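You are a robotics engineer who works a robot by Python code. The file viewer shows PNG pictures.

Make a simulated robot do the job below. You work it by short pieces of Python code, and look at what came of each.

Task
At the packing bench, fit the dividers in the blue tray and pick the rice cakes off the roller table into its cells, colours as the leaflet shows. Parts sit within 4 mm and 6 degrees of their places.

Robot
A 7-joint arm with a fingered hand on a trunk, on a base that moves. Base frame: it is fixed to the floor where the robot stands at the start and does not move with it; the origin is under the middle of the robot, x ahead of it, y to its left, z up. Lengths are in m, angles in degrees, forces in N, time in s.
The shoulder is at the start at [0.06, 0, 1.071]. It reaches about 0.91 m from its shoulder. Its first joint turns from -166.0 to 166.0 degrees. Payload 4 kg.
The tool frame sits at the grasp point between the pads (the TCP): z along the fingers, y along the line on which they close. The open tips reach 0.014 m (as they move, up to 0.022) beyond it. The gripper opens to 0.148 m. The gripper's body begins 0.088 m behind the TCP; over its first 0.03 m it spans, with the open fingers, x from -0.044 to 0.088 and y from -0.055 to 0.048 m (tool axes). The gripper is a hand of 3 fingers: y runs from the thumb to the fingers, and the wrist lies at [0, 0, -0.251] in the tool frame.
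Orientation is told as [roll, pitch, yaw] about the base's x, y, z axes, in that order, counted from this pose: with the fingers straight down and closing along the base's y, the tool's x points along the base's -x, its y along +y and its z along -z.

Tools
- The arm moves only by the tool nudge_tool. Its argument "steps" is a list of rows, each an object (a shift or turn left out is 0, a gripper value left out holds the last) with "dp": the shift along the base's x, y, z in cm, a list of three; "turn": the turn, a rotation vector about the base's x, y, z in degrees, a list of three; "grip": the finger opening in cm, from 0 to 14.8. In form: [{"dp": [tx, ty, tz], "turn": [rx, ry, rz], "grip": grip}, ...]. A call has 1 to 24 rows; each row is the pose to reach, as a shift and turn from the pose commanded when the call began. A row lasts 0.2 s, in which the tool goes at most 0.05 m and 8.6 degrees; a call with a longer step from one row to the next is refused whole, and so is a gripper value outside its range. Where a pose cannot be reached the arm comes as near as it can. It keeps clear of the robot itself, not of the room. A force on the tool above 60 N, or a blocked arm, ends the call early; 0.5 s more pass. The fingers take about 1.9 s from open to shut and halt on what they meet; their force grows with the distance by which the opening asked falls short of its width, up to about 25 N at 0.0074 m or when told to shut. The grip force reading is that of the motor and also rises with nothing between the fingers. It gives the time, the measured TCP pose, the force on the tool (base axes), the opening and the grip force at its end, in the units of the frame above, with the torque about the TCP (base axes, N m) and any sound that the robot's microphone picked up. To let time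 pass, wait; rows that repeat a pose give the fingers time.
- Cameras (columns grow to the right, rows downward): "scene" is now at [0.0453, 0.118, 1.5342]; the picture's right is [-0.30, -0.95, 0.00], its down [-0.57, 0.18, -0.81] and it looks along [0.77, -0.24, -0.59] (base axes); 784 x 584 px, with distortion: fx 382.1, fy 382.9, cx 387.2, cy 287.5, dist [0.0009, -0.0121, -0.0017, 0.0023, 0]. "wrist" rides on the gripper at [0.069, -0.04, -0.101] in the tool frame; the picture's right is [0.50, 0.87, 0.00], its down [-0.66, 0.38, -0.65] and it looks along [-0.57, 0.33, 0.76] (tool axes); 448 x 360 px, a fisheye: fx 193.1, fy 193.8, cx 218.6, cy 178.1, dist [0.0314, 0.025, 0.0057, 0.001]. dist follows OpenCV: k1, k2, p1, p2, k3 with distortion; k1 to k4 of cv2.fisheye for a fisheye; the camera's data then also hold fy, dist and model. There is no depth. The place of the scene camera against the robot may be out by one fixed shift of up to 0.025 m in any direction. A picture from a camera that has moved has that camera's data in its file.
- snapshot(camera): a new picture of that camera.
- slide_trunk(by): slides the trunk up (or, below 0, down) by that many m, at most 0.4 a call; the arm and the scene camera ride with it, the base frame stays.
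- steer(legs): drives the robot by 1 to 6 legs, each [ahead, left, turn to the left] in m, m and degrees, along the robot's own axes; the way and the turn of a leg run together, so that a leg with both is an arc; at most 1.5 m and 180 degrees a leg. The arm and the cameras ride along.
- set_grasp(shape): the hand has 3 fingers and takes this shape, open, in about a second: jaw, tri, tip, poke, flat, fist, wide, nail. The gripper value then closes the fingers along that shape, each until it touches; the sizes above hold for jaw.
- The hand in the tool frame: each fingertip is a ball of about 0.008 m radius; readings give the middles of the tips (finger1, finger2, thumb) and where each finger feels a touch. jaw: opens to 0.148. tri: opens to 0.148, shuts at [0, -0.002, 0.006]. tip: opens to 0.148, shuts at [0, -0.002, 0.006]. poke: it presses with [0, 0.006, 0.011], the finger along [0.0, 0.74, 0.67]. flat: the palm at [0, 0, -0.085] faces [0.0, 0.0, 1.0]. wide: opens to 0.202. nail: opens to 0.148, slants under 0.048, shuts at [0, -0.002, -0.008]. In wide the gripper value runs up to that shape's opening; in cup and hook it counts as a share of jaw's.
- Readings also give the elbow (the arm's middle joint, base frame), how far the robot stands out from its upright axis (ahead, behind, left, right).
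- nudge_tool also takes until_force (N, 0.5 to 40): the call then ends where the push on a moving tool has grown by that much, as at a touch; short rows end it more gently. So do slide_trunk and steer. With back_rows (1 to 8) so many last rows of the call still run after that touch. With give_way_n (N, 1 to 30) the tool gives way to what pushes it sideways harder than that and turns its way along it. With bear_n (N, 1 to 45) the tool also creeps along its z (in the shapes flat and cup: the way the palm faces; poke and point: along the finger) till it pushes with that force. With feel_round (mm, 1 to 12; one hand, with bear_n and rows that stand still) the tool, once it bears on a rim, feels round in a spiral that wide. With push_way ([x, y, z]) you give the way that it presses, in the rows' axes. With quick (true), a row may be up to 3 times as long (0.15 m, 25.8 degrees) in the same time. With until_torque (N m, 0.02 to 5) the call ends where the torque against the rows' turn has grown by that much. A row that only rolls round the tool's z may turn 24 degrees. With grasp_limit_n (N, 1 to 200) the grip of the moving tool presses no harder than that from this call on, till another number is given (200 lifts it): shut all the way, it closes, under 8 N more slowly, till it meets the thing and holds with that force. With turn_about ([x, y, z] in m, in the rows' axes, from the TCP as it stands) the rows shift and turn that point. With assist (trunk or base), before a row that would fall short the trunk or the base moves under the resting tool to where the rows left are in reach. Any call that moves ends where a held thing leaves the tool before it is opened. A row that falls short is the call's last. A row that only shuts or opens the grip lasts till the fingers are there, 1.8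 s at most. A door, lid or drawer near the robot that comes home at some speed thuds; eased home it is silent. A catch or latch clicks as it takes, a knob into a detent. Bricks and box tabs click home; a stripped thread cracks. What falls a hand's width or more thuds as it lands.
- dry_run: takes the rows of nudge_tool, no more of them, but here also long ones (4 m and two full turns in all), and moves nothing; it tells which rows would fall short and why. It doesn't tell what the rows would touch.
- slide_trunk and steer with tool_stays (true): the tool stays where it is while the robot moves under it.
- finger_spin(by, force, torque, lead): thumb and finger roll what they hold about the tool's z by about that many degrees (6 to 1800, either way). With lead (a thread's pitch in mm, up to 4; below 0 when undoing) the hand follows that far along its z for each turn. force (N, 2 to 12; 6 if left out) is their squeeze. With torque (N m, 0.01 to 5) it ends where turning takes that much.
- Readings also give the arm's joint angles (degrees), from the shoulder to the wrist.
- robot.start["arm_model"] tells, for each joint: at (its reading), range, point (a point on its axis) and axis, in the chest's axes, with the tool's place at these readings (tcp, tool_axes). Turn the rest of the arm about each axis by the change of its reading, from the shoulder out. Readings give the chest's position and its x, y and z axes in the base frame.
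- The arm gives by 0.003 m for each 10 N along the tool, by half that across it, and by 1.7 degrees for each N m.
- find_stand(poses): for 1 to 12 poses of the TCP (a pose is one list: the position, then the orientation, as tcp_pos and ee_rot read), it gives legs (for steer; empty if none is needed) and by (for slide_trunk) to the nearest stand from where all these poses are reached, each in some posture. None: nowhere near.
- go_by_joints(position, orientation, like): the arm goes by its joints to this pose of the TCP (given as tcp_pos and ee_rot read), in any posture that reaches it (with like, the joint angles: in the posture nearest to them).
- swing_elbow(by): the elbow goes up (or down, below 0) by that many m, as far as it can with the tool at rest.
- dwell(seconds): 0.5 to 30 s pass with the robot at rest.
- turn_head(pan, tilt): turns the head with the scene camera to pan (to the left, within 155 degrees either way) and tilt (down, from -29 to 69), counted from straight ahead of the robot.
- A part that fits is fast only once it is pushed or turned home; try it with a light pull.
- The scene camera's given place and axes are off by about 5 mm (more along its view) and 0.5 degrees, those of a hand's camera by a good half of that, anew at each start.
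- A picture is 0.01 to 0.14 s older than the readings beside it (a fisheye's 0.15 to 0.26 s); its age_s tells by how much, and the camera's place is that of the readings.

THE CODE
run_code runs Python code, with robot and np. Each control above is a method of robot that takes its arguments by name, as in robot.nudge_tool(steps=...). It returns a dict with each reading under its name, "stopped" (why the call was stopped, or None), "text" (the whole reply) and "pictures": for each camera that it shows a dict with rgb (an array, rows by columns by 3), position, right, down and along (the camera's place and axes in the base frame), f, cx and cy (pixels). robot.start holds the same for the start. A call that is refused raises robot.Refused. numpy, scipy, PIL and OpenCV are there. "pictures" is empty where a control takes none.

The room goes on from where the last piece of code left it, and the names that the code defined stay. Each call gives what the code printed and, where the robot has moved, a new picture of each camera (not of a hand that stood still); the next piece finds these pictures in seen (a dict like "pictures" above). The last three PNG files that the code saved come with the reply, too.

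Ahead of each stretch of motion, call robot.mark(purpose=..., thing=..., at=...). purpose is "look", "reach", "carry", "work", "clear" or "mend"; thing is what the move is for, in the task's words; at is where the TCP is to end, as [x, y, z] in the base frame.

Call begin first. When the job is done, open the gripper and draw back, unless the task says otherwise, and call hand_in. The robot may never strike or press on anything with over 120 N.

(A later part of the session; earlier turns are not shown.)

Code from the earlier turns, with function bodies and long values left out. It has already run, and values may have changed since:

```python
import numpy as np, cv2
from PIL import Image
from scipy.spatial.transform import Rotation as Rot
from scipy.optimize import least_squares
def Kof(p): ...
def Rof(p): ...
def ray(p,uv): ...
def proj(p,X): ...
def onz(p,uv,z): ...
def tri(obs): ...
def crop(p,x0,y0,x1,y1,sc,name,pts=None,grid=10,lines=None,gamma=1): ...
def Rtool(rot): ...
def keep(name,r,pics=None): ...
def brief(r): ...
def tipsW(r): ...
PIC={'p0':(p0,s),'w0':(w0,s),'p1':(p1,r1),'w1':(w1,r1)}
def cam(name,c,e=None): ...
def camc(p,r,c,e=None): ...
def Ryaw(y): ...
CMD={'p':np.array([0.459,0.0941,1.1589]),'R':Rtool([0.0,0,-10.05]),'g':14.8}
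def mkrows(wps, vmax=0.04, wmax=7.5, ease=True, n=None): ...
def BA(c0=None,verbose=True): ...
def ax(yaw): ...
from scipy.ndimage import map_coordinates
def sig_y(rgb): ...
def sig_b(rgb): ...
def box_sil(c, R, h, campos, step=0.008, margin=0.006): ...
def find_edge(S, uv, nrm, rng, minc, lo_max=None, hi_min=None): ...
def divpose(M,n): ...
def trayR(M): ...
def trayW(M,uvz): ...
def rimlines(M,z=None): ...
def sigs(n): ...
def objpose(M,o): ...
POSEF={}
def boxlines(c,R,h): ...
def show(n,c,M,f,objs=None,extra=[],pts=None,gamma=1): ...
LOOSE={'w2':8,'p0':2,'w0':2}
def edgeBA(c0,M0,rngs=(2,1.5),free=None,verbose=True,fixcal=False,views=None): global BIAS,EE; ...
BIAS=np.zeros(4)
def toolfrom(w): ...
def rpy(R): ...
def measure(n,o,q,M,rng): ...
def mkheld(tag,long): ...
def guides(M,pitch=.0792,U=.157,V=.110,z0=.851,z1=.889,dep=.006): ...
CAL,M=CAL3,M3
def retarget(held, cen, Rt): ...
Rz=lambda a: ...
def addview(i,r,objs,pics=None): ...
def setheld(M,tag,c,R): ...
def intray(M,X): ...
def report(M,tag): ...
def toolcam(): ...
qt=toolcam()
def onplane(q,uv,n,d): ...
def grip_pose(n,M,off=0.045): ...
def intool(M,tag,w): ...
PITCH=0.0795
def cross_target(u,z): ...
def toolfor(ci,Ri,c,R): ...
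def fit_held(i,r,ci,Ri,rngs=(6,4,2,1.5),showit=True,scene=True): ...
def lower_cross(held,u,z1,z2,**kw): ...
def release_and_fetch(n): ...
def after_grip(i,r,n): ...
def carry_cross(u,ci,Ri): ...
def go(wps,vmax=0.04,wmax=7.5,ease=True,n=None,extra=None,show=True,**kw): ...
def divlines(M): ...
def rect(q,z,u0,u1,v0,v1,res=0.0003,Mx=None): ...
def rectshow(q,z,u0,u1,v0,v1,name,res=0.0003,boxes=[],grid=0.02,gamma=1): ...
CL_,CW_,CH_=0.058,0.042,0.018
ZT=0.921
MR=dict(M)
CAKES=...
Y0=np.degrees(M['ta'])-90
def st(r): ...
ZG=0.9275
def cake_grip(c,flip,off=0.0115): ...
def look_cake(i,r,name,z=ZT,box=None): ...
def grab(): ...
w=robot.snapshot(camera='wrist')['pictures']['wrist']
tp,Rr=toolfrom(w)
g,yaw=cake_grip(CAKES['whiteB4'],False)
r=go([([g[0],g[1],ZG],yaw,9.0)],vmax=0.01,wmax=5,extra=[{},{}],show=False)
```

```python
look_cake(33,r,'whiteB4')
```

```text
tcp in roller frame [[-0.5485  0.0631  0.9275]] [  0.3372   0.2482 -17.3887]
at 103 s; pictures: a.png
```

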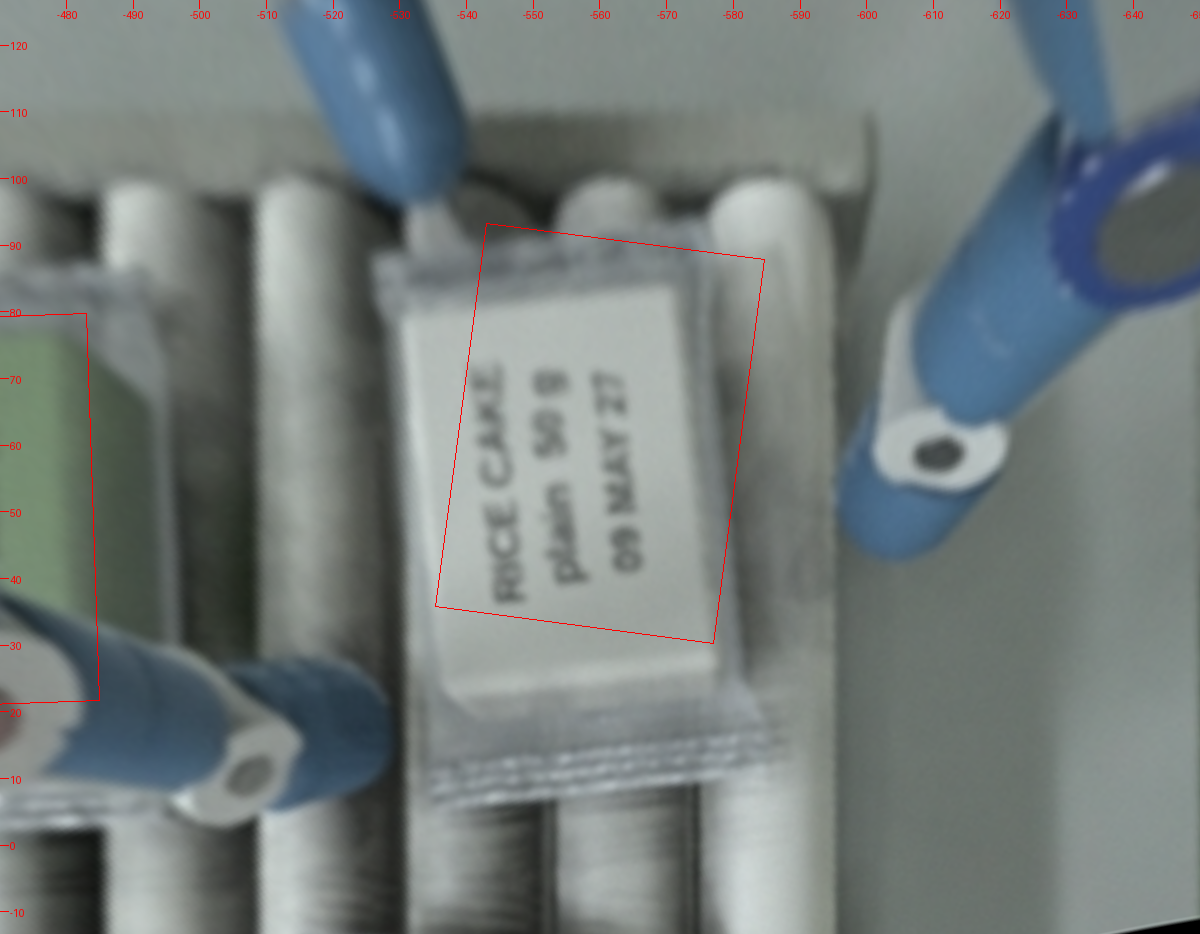

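```python
CAKES['whiteB4']=(-.5543,.0528,6.3)
g,yaw=cake_grip(CAKES['whiteB4'],False)
r=go([([g[0],g[1],ZG-0.0005],yaw,9.0)],vmax=0.01,wmax=5,extra=[{},{'grip':6.5},{'grip':6.5},{'grip':6.5}],show=False,grasp_limit_n=8); st(r); print(r['tcp_pos'])
```

```text
106.1 w 0.0661 F 3.8 force [0.09, -0.03, 0.63] tips [[0.0312, 0.0203, 0.0051], [-0.0303, 0.0214, 0.0046], [0.0002, -0.0443, 0.0057]] touch [[0.031, 0.0159, 0.0075], [-0.0301, 0.0155, 0.0069], [0.0, -0.038, 0.0077]]
[0.6268, -0.4681, 0.9284]
at 106 s; pictures: scene, wrist
```

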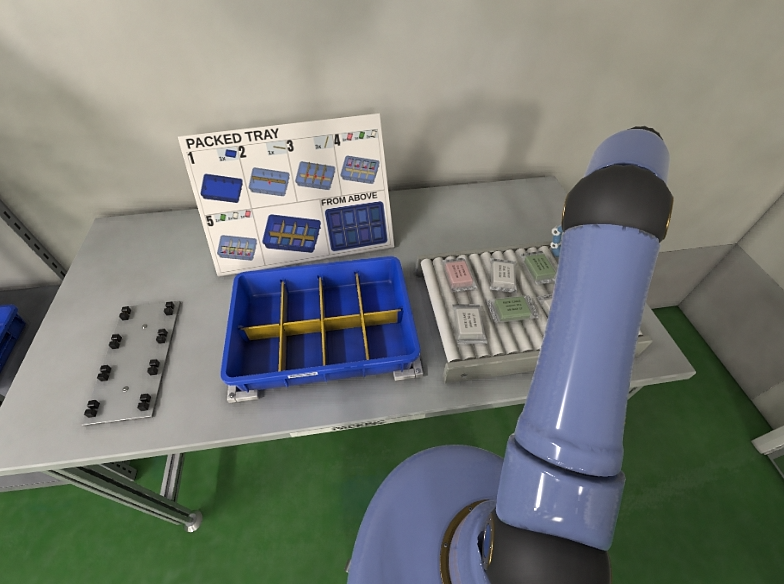

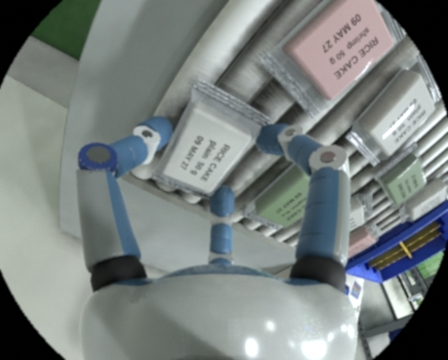

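```python
def cell(i,row): return np.array([(1.5-i)*PITCH*0+[0.1192,0.03975,-0.03975,-0.1192][i],0.056 if row=='B' else -0.056])
t=trayW(M,list(cell(2,'B'))+[0.909])[0]
robot.mark(purpose='carry',thing='white rice cake',at=list(t))
c0=CMD['p'].copy()
r=go([(c0+[0,0,0.004],CMD['R']),(c0+[0,0,0.02],CMD['R'])],vmax=0.006,extra=[{},{}],show=False); st(r); print(r['stopped'])
```

```text
107.6 w 0.066 F 3.9 force [-0.08, 0.25, -0.5] tips [[0.0322, 0.0205, 0.0053], [-0.0307, 0.0208, 0.0048], [0.0, -0.0433, 0.0061]] touch [[0.0323, 0.0154, 0.0071], [-0.0318, 0.0147, 0.0089], [0.0003, -0.0365, 0.0067]]
None
at 108 s; pictures: scene, wrist
```

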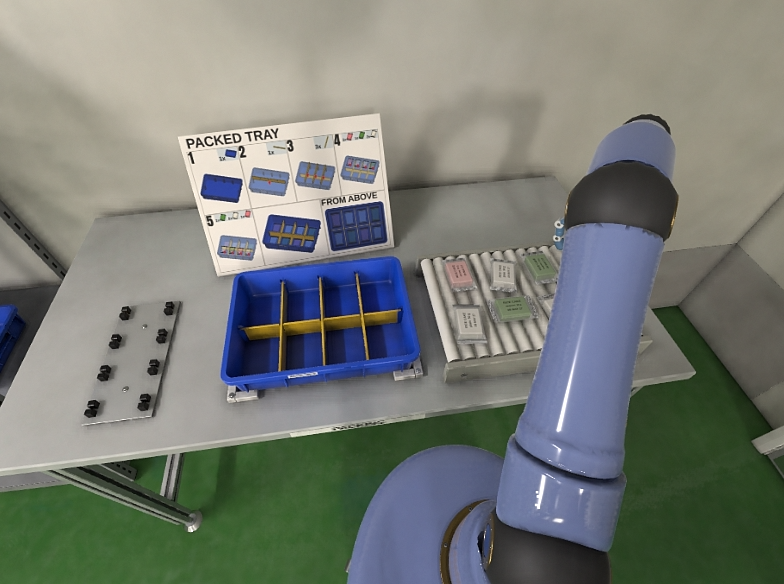

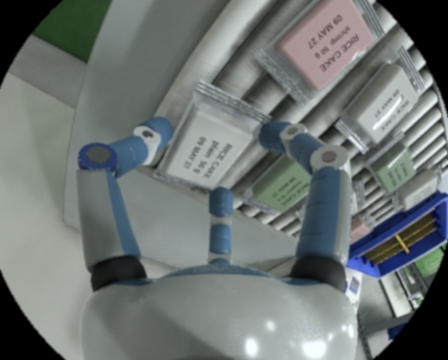

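```python
from scipy.ndimage import gaussian_filter
from scipy.optimize import minimize
RES=0.0004
gx,gy=np.meshgrid(np.arange(-.022,.02201,RES),np.arange(-.015,.01501,RES))  # along, across the pack
def patch(q,c,R,gray=None):
    g=gray if gray is not None else cv2.cvtColor(q['rgb'],cv2.COLOR_RGB2GRAY).astype(np.float32)
    uv=proj(q,c+gx.reshape(-1,1)*R[:,0]+gy.reshape(-1,1)*R[:,1]); return map_coordinates(g,[uv[:,1],uv[:,0]],order=1).reshape(gx.shape)
def hp(a,sg=1.0):
    a=gaussian_filter(a,sg)-gaussian_filter(a,8); a=a-a.mean(); return a/np.linalg.norm(a)
def cakeframe(c,z,Mx): return trayW(Mx,[c[0],c[1],z])[0],Rz(Mx['ta']-np.pi/2+np.radians(c[2]))   # x along the print, away from the robot
ZX=0.922
TPL={}
for col,n,c in(('white','w31',(-.5459,.0519,6.5)),('pink','w26',(-.276,.0521,3.5)),('green','w25',(-.3686,-.0472,-90))):
    TPL[col]=patch(cam(n,CAL),*cakeframe(c,ZX,MR))
Image.fromarray(np.vstack([np.uint8(np.clip(128+hp(t)*4000,0,255))[::-1] for t in TPL.values()])).resize((111*6,76*18),Image.BICUBIC).save('a.png')
def textfit(q,col,c,R,span=0.006,aspan=8,sg=1.0,freez=False):
    g=cv2.cvtColor(q['rgb'],cv2.COLOR_RGB2GRAY).astype(np.float32); T=hp(TPL[col],sg)
    def f(v):
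        RR=R@Rz(np.radians(v[2])); return -(hp(patch(q,c+R@[v[0]/1e3,v[1]/1e3,(v[3]/1e3 if len(v)>3 else 0)],RR,g),sg)*T).sum()
    best=min(((f([x,y,a]),x,y,a) for x in np.arange(-span,span+1e-9,.0015)*1e3 for y in np.arange(-span,span+1e-9,.0015)*1e3 for a in np.arange(-aspan,aspan+.1,4)))
    x0=np.array(best[1:]+((0,) if freez else ()),float)
    o=minimize(f,x0,method='Nelder-Mead',options=dict(xatol=.02,fatol=1e-5,initial_simplex=np.vstack([x0,x0+np.eye(len(x0))*.8])))
    v=o.x; return c+R@[v[0]/1e3,v[1]/1e3,(v[3]/1e3 if freez else 0)],R@Rz(np.radians(v[2])),-o.fun
def uva(c,R,Mx):
    u=intray(Mx,c)[0]; return np.array([u[0],u[1],(np.degrees(np.arctan2(R[1,0],R[0,0])-Mx['ta'])+90+180)%360-180,u[2]])
# cross-checks of the templates on other cakes and views
for n,name,col in(('w26','whiteB2','white'),('w25','whiteF3','white'),('w25','whiteF1','white'),('w31','pinkF','pink'),('w31','greenB','green'),('w26','pinkB','white'),('w25','greenF','white')):
    c0=(-.276,.0521,3.5) if name=='pinkB' else CAKES[name]
    c,R,sc=textfit(cam(n,CAL),col,*cakeframe(c0,ZX,MR),span=.003,aspan=4); print(n,name,uva(c,R,MR),c0,round(sc,2))
def inhand(w,r,col,flip=False,freez=True):
    q=camc(w,r,CAL); t,Rt=toolfrom(w)
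    Ri=np.diag([1,-1,-1.]) if flip else np.diag([-1,1,-1.])
    c,R,sc=textfit(q,col,t+Rt@[0,-.0112,.0058],Rt@Ri,freez=freez)
    ci=Rt.T@(c-t); A=Rt.T@R; print('in hand',ci,np.round(Rot.from_matrix(A@Ri.T).as_rotvec(degrees=True),2),round(sc,2)); return ci,A,c,R
ci,Ai,c,R=inhand(seen['wrist'],r,'white'); inhand(seen['wrist'],r,'white',freez=False)
rectshow(camc(seen['wrist'],r,CAL),c[2]-.001,-0.49,-0.63,-0.02,0.11,'b.png',res=0.00013,boxes=[tuple(uva(c,R,M)[:3])+(CL_,CW_)],grid=0.01)
```

```text
w26 whiteB2 [ -0.381    0.039  -19.1015   0.922 ] (-0.379, 0.0395, -18) 0.99
w25 whiteF3 [-0.4573 -0.0686  5.3618  0.922 ] (-0.456, -0.068, 6) 0.99
w25 whiteF1 [-0.2745 -0.0688 -8.7572  0.922 ] (-0.276, -0.0685, -7.5) 0.77
w31 pinkF [-0.5358 -0.0605 -3.4015  0.922 ] (-0.5365, -0.0565, -2.5) 0.71
w31 greenB [-0.4617  0.0498  3.5257  0.922 ] (-0.463, 0.05, 2) 0.99
w26 pinkB [-0.275   0.0527  2.351   0.922 ] (-0.276, 0.0521, 3.5) 0.94
w25 greenF [ -0.3671  -0.0467 -91.4237   0.922 ] (-0.3685, -0.047, -90) 0.92
in hand [-0.0029 -0.0084  0.0106] [0.   0.   0.03] 0.95
in hand [ 0.0002 -0.0097  0.0058] [-0.    0.    0.09] 0.91
at 108 s; pictures: a.png, b.png
```

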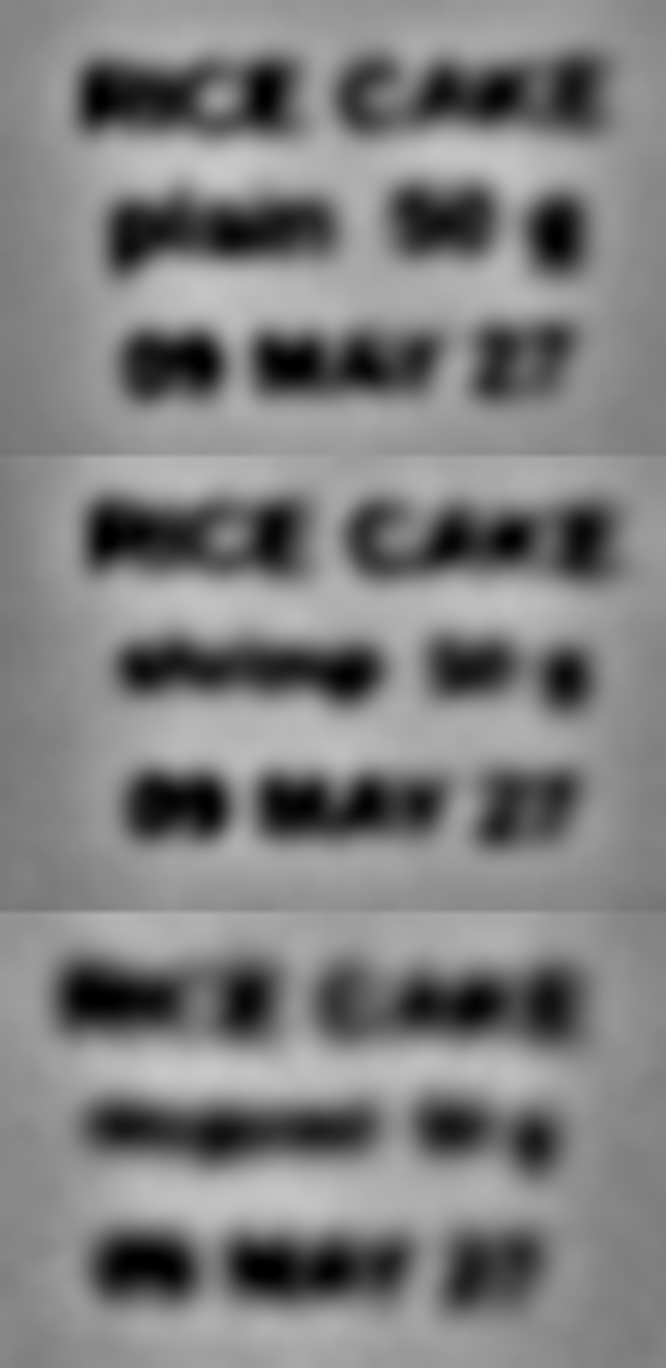

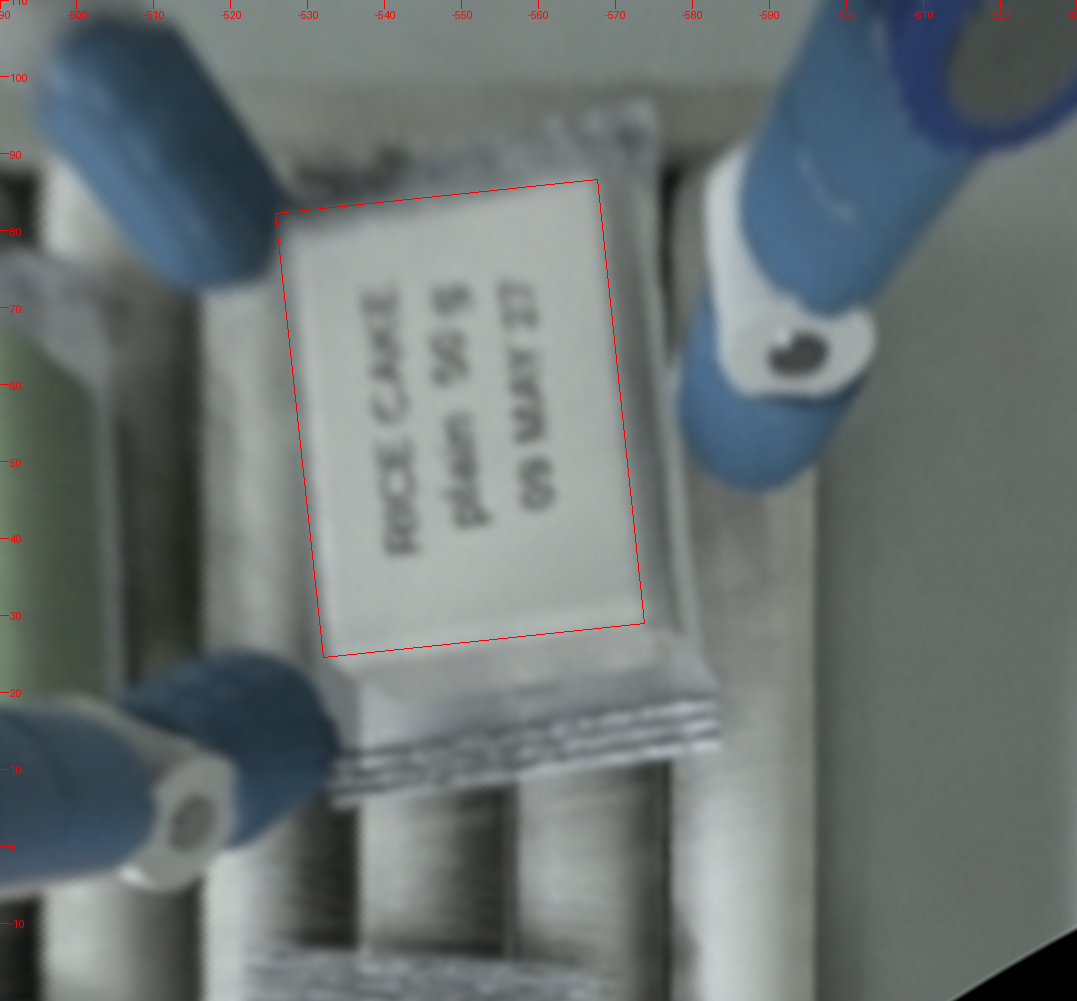

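```python
w34=seen['wrist']; PIC['w34']=(w34,r)
def textfit6(q,col,c,R,sg=1.0):
    g=cv2.cvtColor(q['rgb'],cv2.COLOR_RGB2GRAY).astype(np.float32); T=hp(TPL[col],sg)
    pose=lambda v:(c+R@v[:3]/1e3,R@Rot.from_rotvec(v[3:],degrees=True).as_matrix())
    f=lambda v:(hp(patch(q,*pose(v),g),sg)-T).ravel()
    best=None
    for rx in(-12,0,12):
        o=least_squares(f,np.array([0,0,0,rx,0,0.]),diff_step=None,x_scale=[1,1,1,3,3,1],method='lm',max_nfev=400) if False else least_squares(lambda v:f(v-100),np.array([0,0,0,rx,0,0.])+100,diff_step=1e-3,max_nfev=40)
        if best is None or o.cost<best.cost: best=o
    return pose(best.x-100)+(1-best.cost,)
q=cam('w34',CAL); t,Rt=toolfrom(w34)
c6,R6,sc=textfit6(q,'white',c,R); print(Rt.T@(c6-t),Rot.from_matrix(Rt.T@R6@np.diag([-1,1,-1.])).as_rotvec(degrees=True),sc)
def packlines(c,R):
    L=boxlines(c-R[:,2]*.0085,R,np.array([CL_,CW_,.015])/2)
    P=np.array([[.0425,.0255,0],[.0425,-.0255,0],[-.0425,-.0255,0],[-.0425,.0255,0],[.0425,.0255,0]])
    for a,b in zip(P[:-1],P[1:]): L.append(c-R[:,2]*.0085+np.linspace(a,b,10)@R.T)
    return L
crop(w34,120,60,320,230,6.5,'a.png',lines=[proj(q,l) for l in packlines(c6,R6)],pts=proj(qt,np.r_[r['fingertips'],r['touch']]))
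crop(w34,120,60,320,230,6.5,'b.png',gamma=1.3)
q=cam('w33',CAL); c_,R_,sc=textfit6(q,'white',*cakeframe(CAKES['whiteB4'],ZX,MR)); print(uva(c_,R_,MR),R_[:,2],sc)
crop(q,120,60,320,230,6.5,'c.png',lines=[proj(q,l) for l in packlines(c_,R_)])
```

```text
[-0.0007 -0.0093  0.0071] [ 5.9504  3.139  -0.0353] 0.9923842
[-0.554   0.0531  5.6095  0.923 ] [-0.0006 -0.0029  1.    ] 0.99029887
at 108 s; pictures: a.png, b.png, c.png
```

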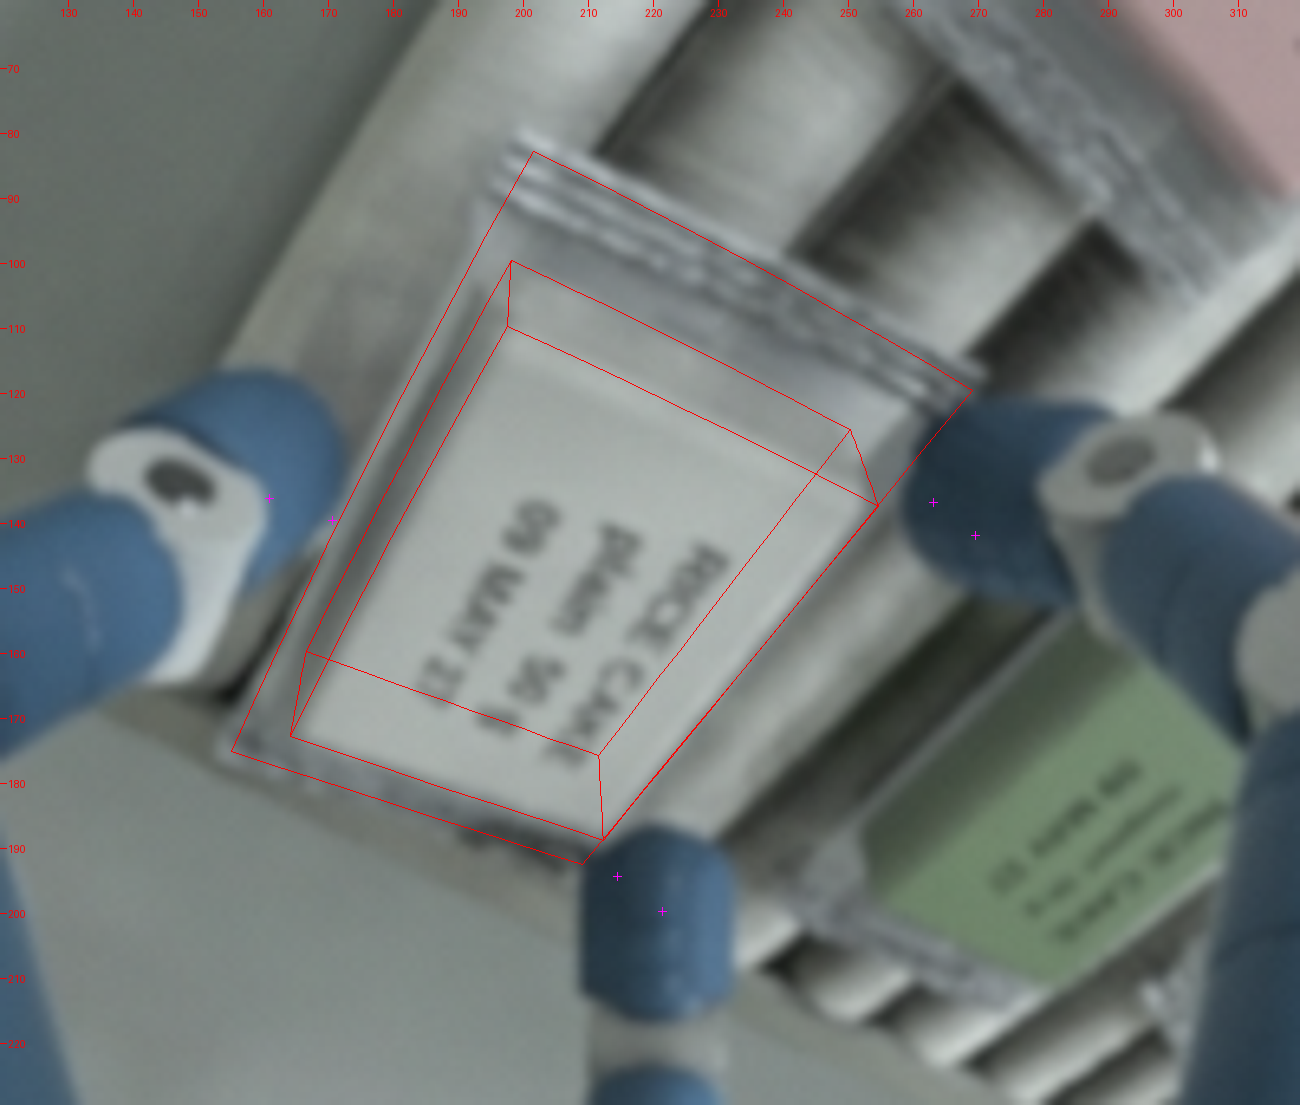

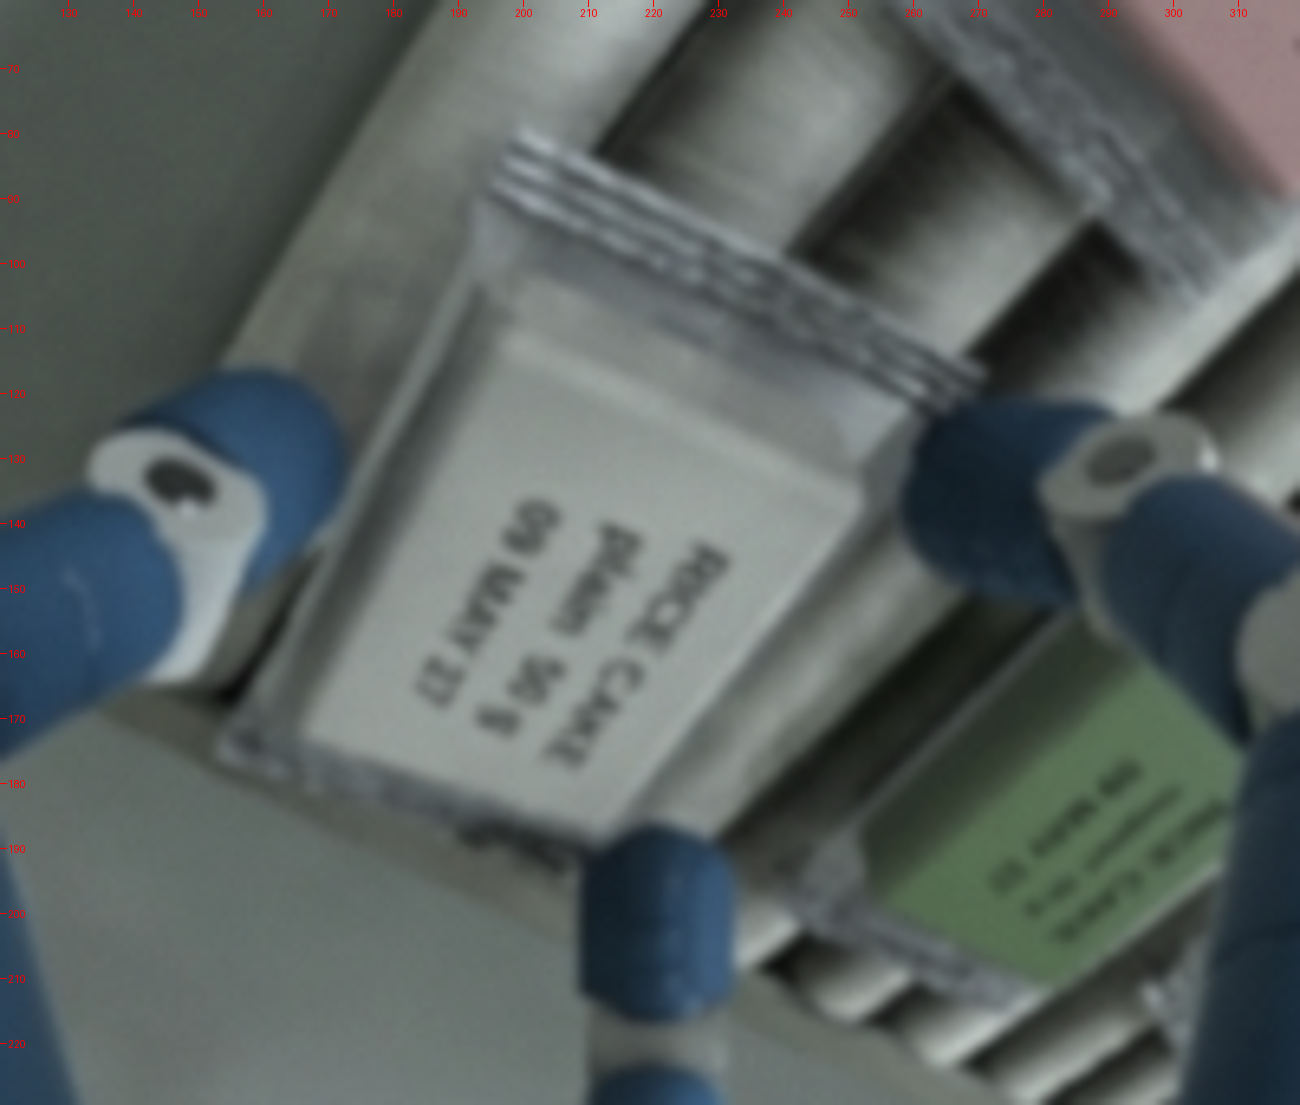

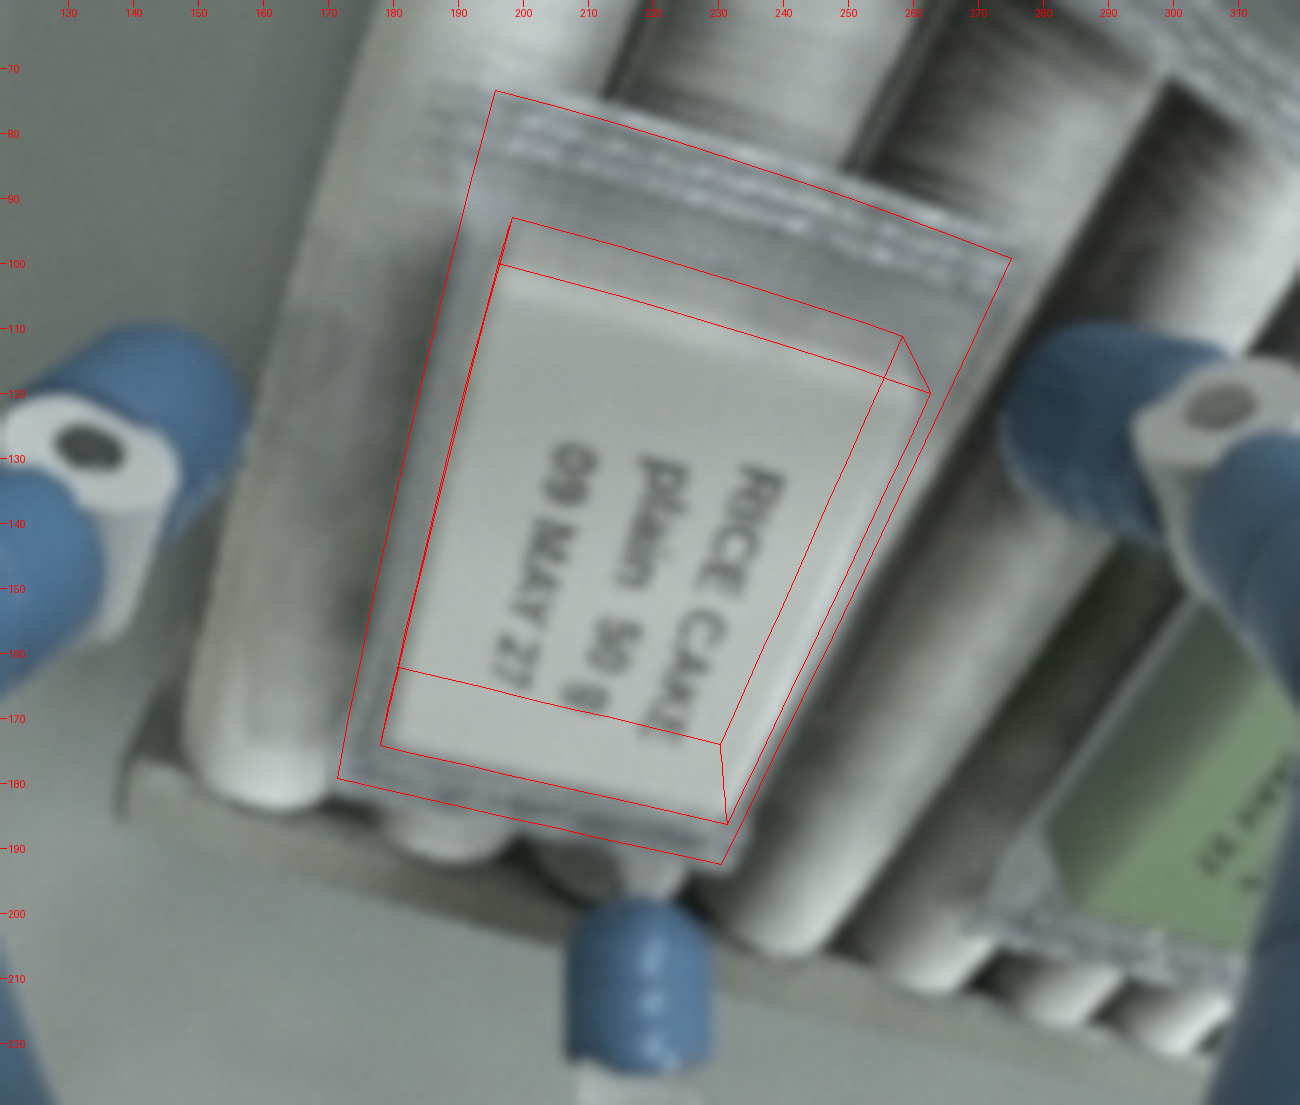

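```python
def inhand6(w,r,col,flip=False,prev=None,verbose=True):
    q=camc(w,r,CAL); t,Rt=toolfrom(w); Ri=np.diag([1,-1,-1.]) if flip else np.diag([-1,1,-1.])
    if prev is None: c,R,sc=textfit(q,col,t+Rt@[0,-.0112,.0045],Rt@Ri)
    else: c,R=t+Rt@prev[0],Rt@prev[1]
    c,R,sc=textfit6(q,col,c,R); ci=Rt.T@(c-t); A=Rt.T@R
    if verbose: print('in hand',ci,np.round(Rot.from_matrix(A@Ri.T).as_rotvec(degrees=True),2),round(sc,3))
    return ci,A,c,R
h0=inhand6(w34,r,'white')
r=robot.dwell(seconds=1.0); st(r)
w=robot.snapshot(camera='wrist')['pictures']['wrist']; h1=inhand6(w,r,'white',prev=h0); print(toolfrom(w)[0])
```

```text
in hand [-0.0006 -0.0094  0.007 ] [ 6.06  3.19 -0.04] 0.992
108.6 w 0.0659 F 4.2 force [-0.18, -0.31, -0.38] tips [[0.0322, 0.0205, 0.0053], [-0.0307, 0.0208, 0.0048], [0.0, -0.0433, 0.0061]] touch [[0.0318, 0.0152, 0.006], [-0.0316, 0.0149, 0.0072], [0.0004, -0.0376, 0.0063]]
in hand [-0.0006 -0.0096  0.0068] [ 5.74  3.16 -0.03] 0.992
[ 0.6266 -0.4671  0.9463]
at 109 s; pictures: scene, wrist
```

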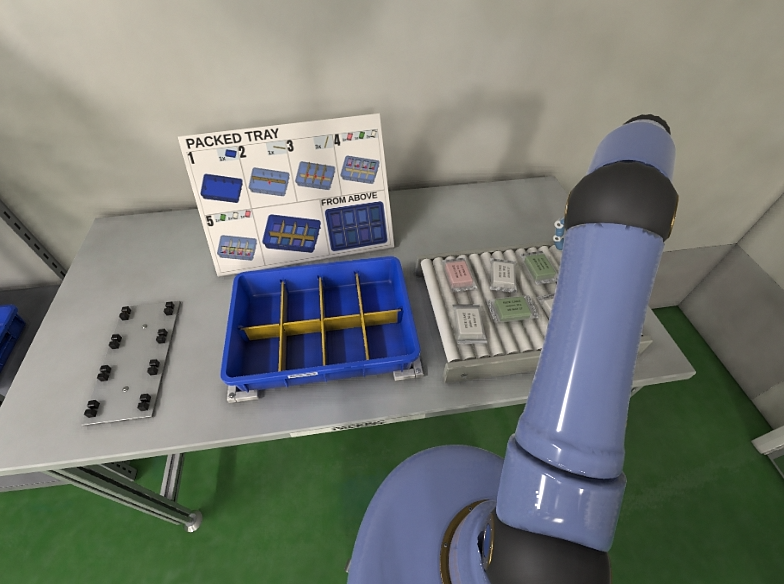

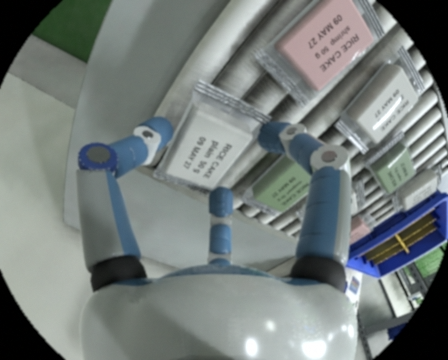

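```python
def retemplate(col,n,c):
    q=cam(n,CAL); g=cv2.cvtColor(q['rgb'],cv2.COLOR_RGB2GRAY).astype(np.float32); c=list(c); z=0.9228
    def prof(a):
        P=patch(q,*cakeframe((c[0],c[1],a),z,MR),g); P=gaussian_filter(P,6)-P; return np.var(P[:,14:-14].mean(1))
    aa=c[2]+np.arange(-3,3.01,.1); c[2]=aa[np.argmax([prof(a) for a in aa])]
    cc,R=cakeframe(c,z,MR); P=patch(q,cc,R,g); D=np.clip(np.percentile(P,85,axis=0,keepdims=True)-P-8,0,None)
    row=gaussian_filter(D[:,20:-20].mean(1),1); ys=gy[:,0]
    top=(ys>.005)&(ys<.0135); bot=(ys<-.005)&(ys>-.0135)
    y1=(row*ys)[top].sum()/row[top].sum(); y2=(row*ys)[bot].sum()/row[bot].sum(); xs=gx[0]; ex_=[]
    for m in(top,bot):
        pr=D[m].mean(0); k=np.where(pr>0.35*np.percentile(pr,80))[0]; ex_.append((xs[k[0]]+xs[k[-1]])/2)
    print(col,'angle',c[2],'lines',y1,y2,'x centres',ex_)
    return q,g,cc,R,np.mean(ex_),(y1+y2)/2
tt={col:retemplate(col,n,c) for col,n,c in(('white','w31',(-.5459,.0519,6.5)),('pink','w26',(-.276,.0521,3.5)),('green','w25',(-.3686,-.0472,-90)))}
ym=np.mean([t[5] for t in tt.values()]); print('ym',ym)
for col,(q,g,cc,R,xm,y) in tt.items(): TPL[col]=patch(q,cc+R@[xm,y-ym,0],R,g)
ZX=0.9228
h=inhand6(w,r,'white',prev=h1)
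def cell(i,row): return np.array([[0.1192,0.03975,-0.03975,-0.1192][i],0.0557 if row=='B' else -0.0557])
def com_in(h): return h[0]-h[1][:,2]*0.009
def place_pose(h,i,row,z,Rt=None,flip=False,du=0):
    # tool pose that puts the pack's middle over the cell's middle, square to it
    Rt=Ryaw(Y0-(180 if flip else 0)) if Rt is None else Rt
    x=(Rt@h[1])[:,0]; e=(M['ta']-np.pi/2-np.arctan2(x[1],x[0])+np.pi/2)%np.pi-np.pi/2; Rt=Rz(e)@Rt
    t=trayW(M,list(cell(i,row)+[du,0])+[0])[0]-Rt@com_in(h); t[2]=z; return t,Rt
t,Rt=place_pose(h,2,'B',0.935); print(t,rpy(Rt))
c0=CMD['p'].copy(); a=c0+(t-c0)*.08; a[2]=0.965; b=c0+(t-c0)*.97; b[2]=0.962
r=go([(a,CMD['R']),(b,Rt),(t,Rt)],vmax=0.032,extra=[{},{}],show=False); st(r); print(r['stopped'])
```

```text
white angle 7.300000000000003 lines 0.008437422804025992 -0.009152863253632699 x centres [np.float64(0.00040000000000006176), np.float64(0.0002000000000000595)]
pink angle 2.900000000000002 lines 0.009357278187689423 -0.008339871962702044 x centres [np.float64(0.0008000000000000611), np.float64(0.0008000000000000593)]
green angle -90.5 lines 0.008747373267317924 -0.008778550037390507 x centres [np.float64(-0.000999999999999942), np.float64(-0.0011999999999999442)]
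ym 4.513150088468158e-05
in hand [-0.0009 -0.01    0.0061] [ 5.73  3.23 -0.84] 0.992
[0.7211 0.0371 0.935 ] [  0.       0.     -10.8944]
113.1 w 0.0654 F 3.2 force [0.03, 0.17, -0.38] tips [[0.0324, 0.0213, 0.0055], [-0.0307, 0.0208, 0.0048], [0.0, -0.0433, 0.0061]] touch [[0.032, 0.0142, 0.0078], [-0.0312, 0.0143, 0.0081], [0.0004, -0.0373, 0.0081]]
None
at 113 s; pictures: scene, wrist
```

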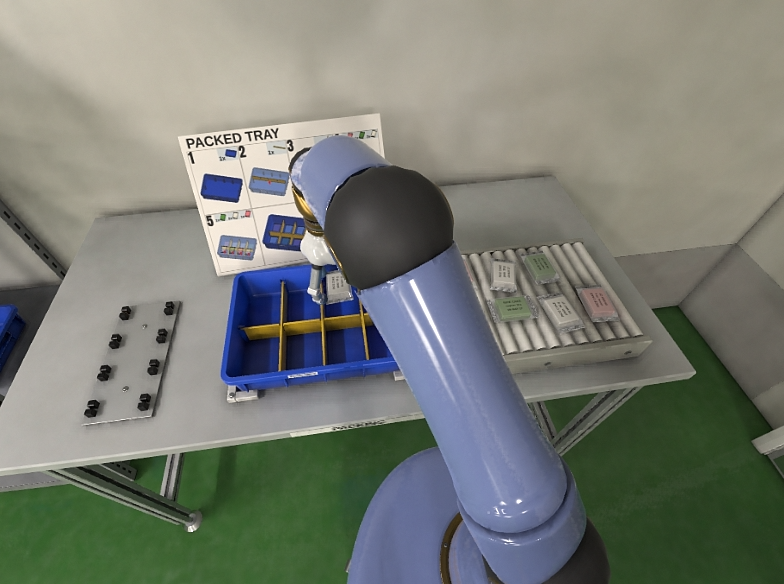

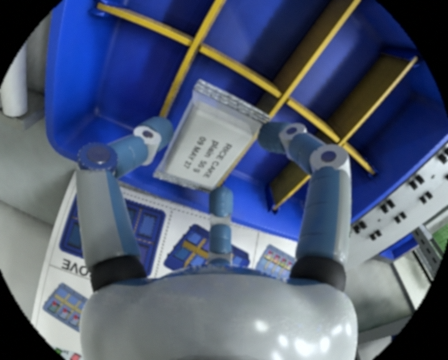

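```python
POSEF['gL']=lambda M:(np.array([M['tx'],M['ty'],.8702]),Rz(M['ta']),np.array([M['LL']-.016,M['T'],M['H']])/2)
for k,u in(('g1',PITCH),('g2',0),('g3',-PITCH)):
    POSEF[k]=(lambda u:lambda M:(trayW(M,[u,0,.8702])[0],Rz(M['ta']+np.pi/2),np.array([M['CL']-.016,M['T'],M['H']])/2))(u)
_measure=measure
def measure(n,o,q,M,rng):
    m=_measure(n,o,q,M,rng)
    return [x for x in m if abs(x[0][0])<0.999] if o[0]=='g' else m
GRID=['gL','g1','g2','g3']
LOOSE_=LOOSE
def gridfit(n,M0,objs=GRID):
    # tray pose as this one picture sees it, camera held fixed
    q=cam(n,CAL); Mx=dict(M0)
    for rng in(4,2,1.5):
        ms={o:[np.array(x) for x in zip(*m)] for o in objs if (m:=measure(n,o,q,Mx,rng))}
        def res(v):
            MM=dict(Mx,tx=v[0],ty=v[1],ta=v[2]); out=[]
            for o,(V,UV,NR) in ms.items():
                cc,R,h=objpose(MM,o); out.append(((proj(q,cc+(V*h)@R.T)-UV)*NR).sum(1)+BIAS[(n[0]=='w')*2+(o=='tray')])
            return np.concatenate(out)
        o=least_squares(res,[Mx['tx'],Mx['ty'],Mx['ta']],loss='cauchy',f_scale=.5,x_scale=[1e-3,1e-3,1e-2]); Mx.update(tx=o.x[0],ty=o.x[1],ta=o.x[2])
    print(n,'grid: du,dv mm',np.round(intray(M0,[Mx['tx'],Mx['ty'],0])[0,:2]*1000,1),'dyaw',round(np.degrees(Mx['ta']-M0['ta']),2),'n',len(o.fun),'med',round(float(np.median(np.abs(o.fun))),2))
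    return Mx
def over_cell(i,r,col,ci,row,flip=False,prev=None,showit=True):
    addview(i,r,GRID); h=inhand6(seen['wrist'],r,col,flip,prev); Mx=gridfit('w%s'%i,M)
    com=h[2]-h[3][:,2]*.009; x=uva(com,h[3],Mx); print('pack off its cell: du,dv mm',np.round((x[:2]-cell(ci,row))*1000,1),'angle',round((x[2]+90)%180-90,2),'z',round(x[3],4))
    if showit: show('w%s'%i,CAL,Mx,(60,0,400,260,4.2,'a.png'),extra=packlines(h[2],h[3]))
    return h,Mx,x
h,Mx,x=over_cell(35,r,'white',2,'B',prev=h); _=gridfit('p35',M,GRID+['tray']); _=gridfit('p25',M,GRID); _=gridfit('p25',M,['tray'])
```

```text
in hand [-0.001  -0.0099  0.0067] [ 6.03  3.24 -0.82] 0.991
w35 grid: du,dv mm [ 0.3 -0.7] dyaw 0.19 n 104 med 0.16
pack off its cell: du,dv mm [0.9 1.2] angle -0.17 z 0.9187
p35 grid: du,dv mm [-0.1 -0.1] dyaw 0.04 n 151 med 0.08
p25 grid: du,dv mm [ 0.2 -0.2] dyaw 0.15 n 165 med 0.11
p25 grid: du,dv mm [-0.1 -0.1] dyaw -0.01 n 72 med 0.06
at 113 s; pictures: a.png
```

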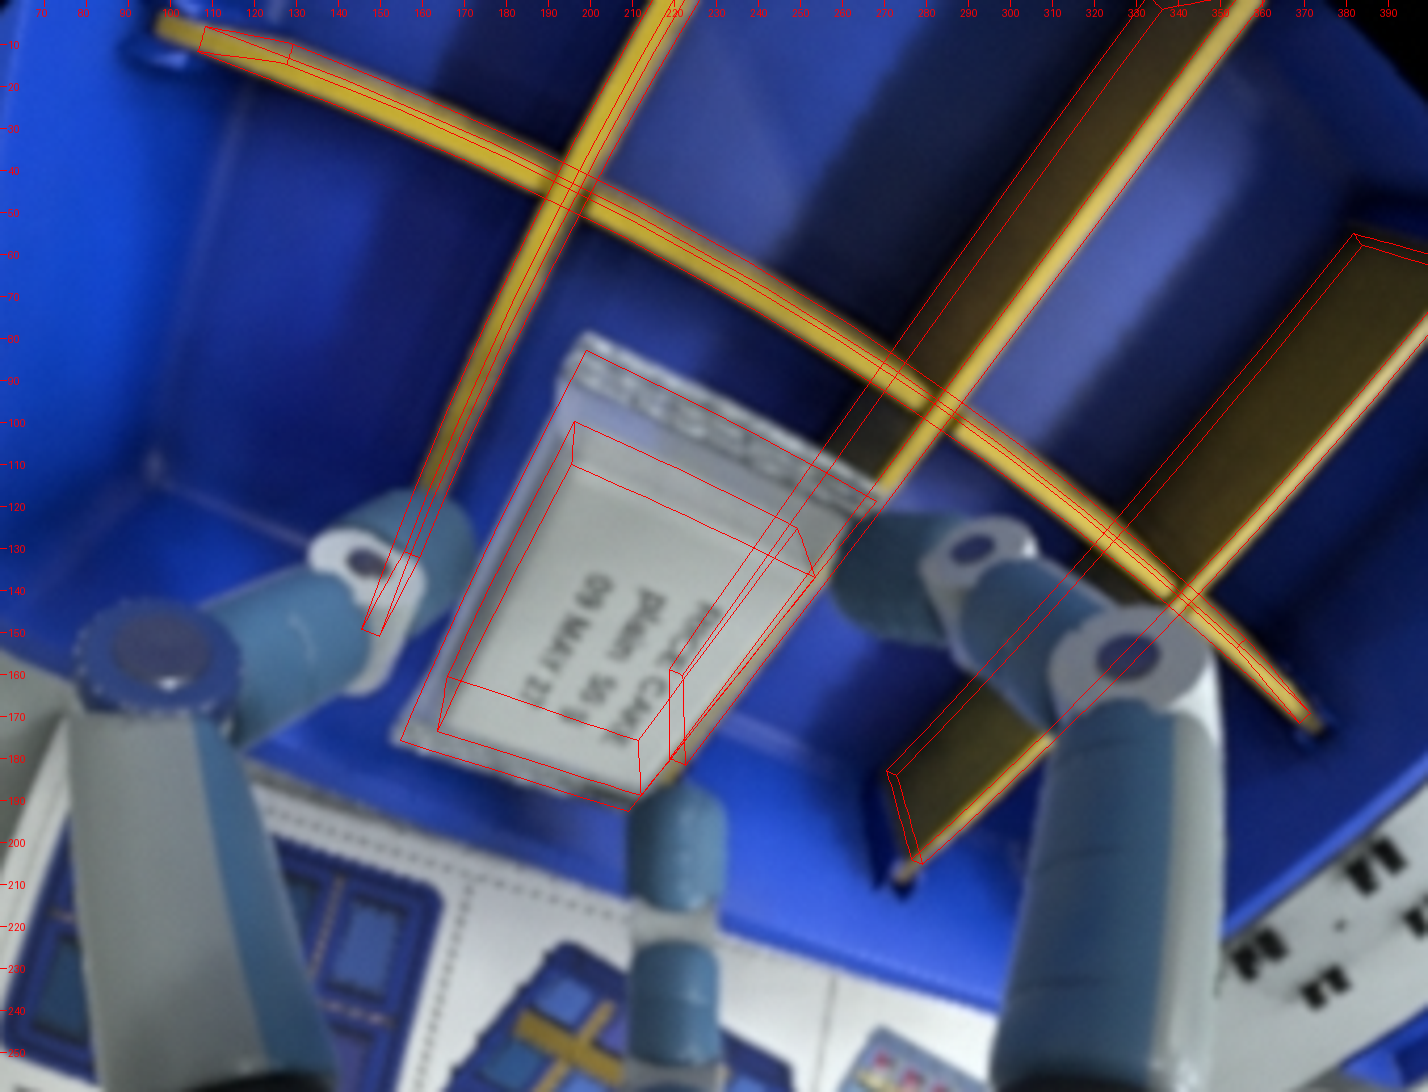

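```python
ZDIV=0.893
def release_pose(h,r,Mx,ci,row,flip=False,clear=0.002,du=0,dv=0,roll=0,level=1.0):
    t,Rt=toolfrom(seen['wrist']); R=h[3]; x=R[:,0]
    a=Mx['ta']-np.pi/2; a+=np.pi*np.round((np.arctan2(x[1],x[0])-a)/np.pi)
    Rgoal=Rot.from_rotvec(trayR(Mx)[:,1]*np.radians(roll)).as_matrix()@Rz(a)
    dR=Rgoal@R.T; rv=Rot.from_matrix(dR).as_rotvec(); rv[:2]*=level; dR=Rot.from_rotvec(rv).as_matrix()
    Rn=dR@Rt; tn=trayW(Mx,list(cell(ci,row)+[du,dv])+[0])[0]-Rn@com_in(h)
    tz=(np.array(r['fingertips'])@Rn.T)[:,2]; tn[2]=ZDIV+clear+0.008-tz.min()
    print('tips z',tn[2]+tz,'pack middle z (pictures)',(tn+Rn@com_in(h))[2])
    return CMD['p']+(tn-t),dR@CMD['R']
p,R=release_pose(h,r,Mx,2,'B',du=-0.0005); print(p,rpy(R))
r=go([(p+[0,0,0.008],R),(p,R)],vmax=0.005,wmax=2,ease=False,extra=[{},{}],until_force=2,show=False); st(r); print(r['stopped'],r['tcp_pos'])
```

```text
tips z [0.9086 0.9127 0.903 ] pack middle z (pictures) 0.8970032420010865
[0.7186 0.0345 0.9143] [  6.021   -2.9879 -11.0424]
114.1 w 0.0658 F 0.0 force [0.4, -0.4, -0.1] tips [[0.0351, 0.0195, 0.0058], [-0.0335, 0.0199, 0.0049], [-0.0007, -0.0403, 0.0046]] touch None
stopped in row 3: the held thing left the tool; the commanded pose is now the measured one [0.7202, 0.036, 0.9289]
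at 114 s; pictures: scene, wrist
```

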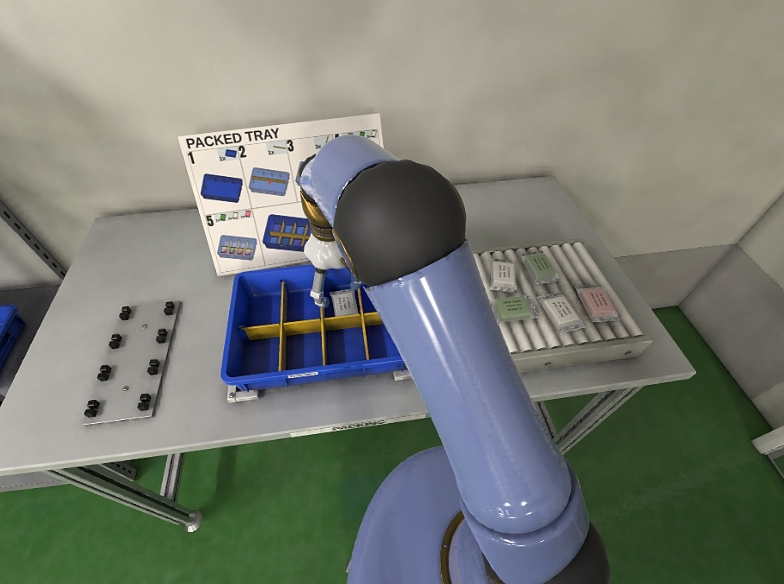

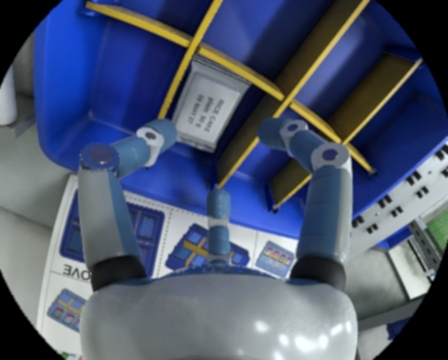

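```python
h,Mx,x=over_cell(36,r,'white',2,'B',prev=h); print(h[3][:,2])
crop(seen['scene'],295,255,385,335,12,'b.png',gamma=.8)
```

```text
in hand [-0.0654  0.0271  0.1128] [  4.62 -24.04   2.31] 0.233
w36 grid: du,dv mm [ 1.  -0.5] dyaw 0.2 n 90 med 0.4
pack off its cell: du,dv mm [39.2 72.9] angle -3.51 z 0.8116
[-0.4179  0.1264  0.8997]
at 114 s; pictures: a.png, b.png
```

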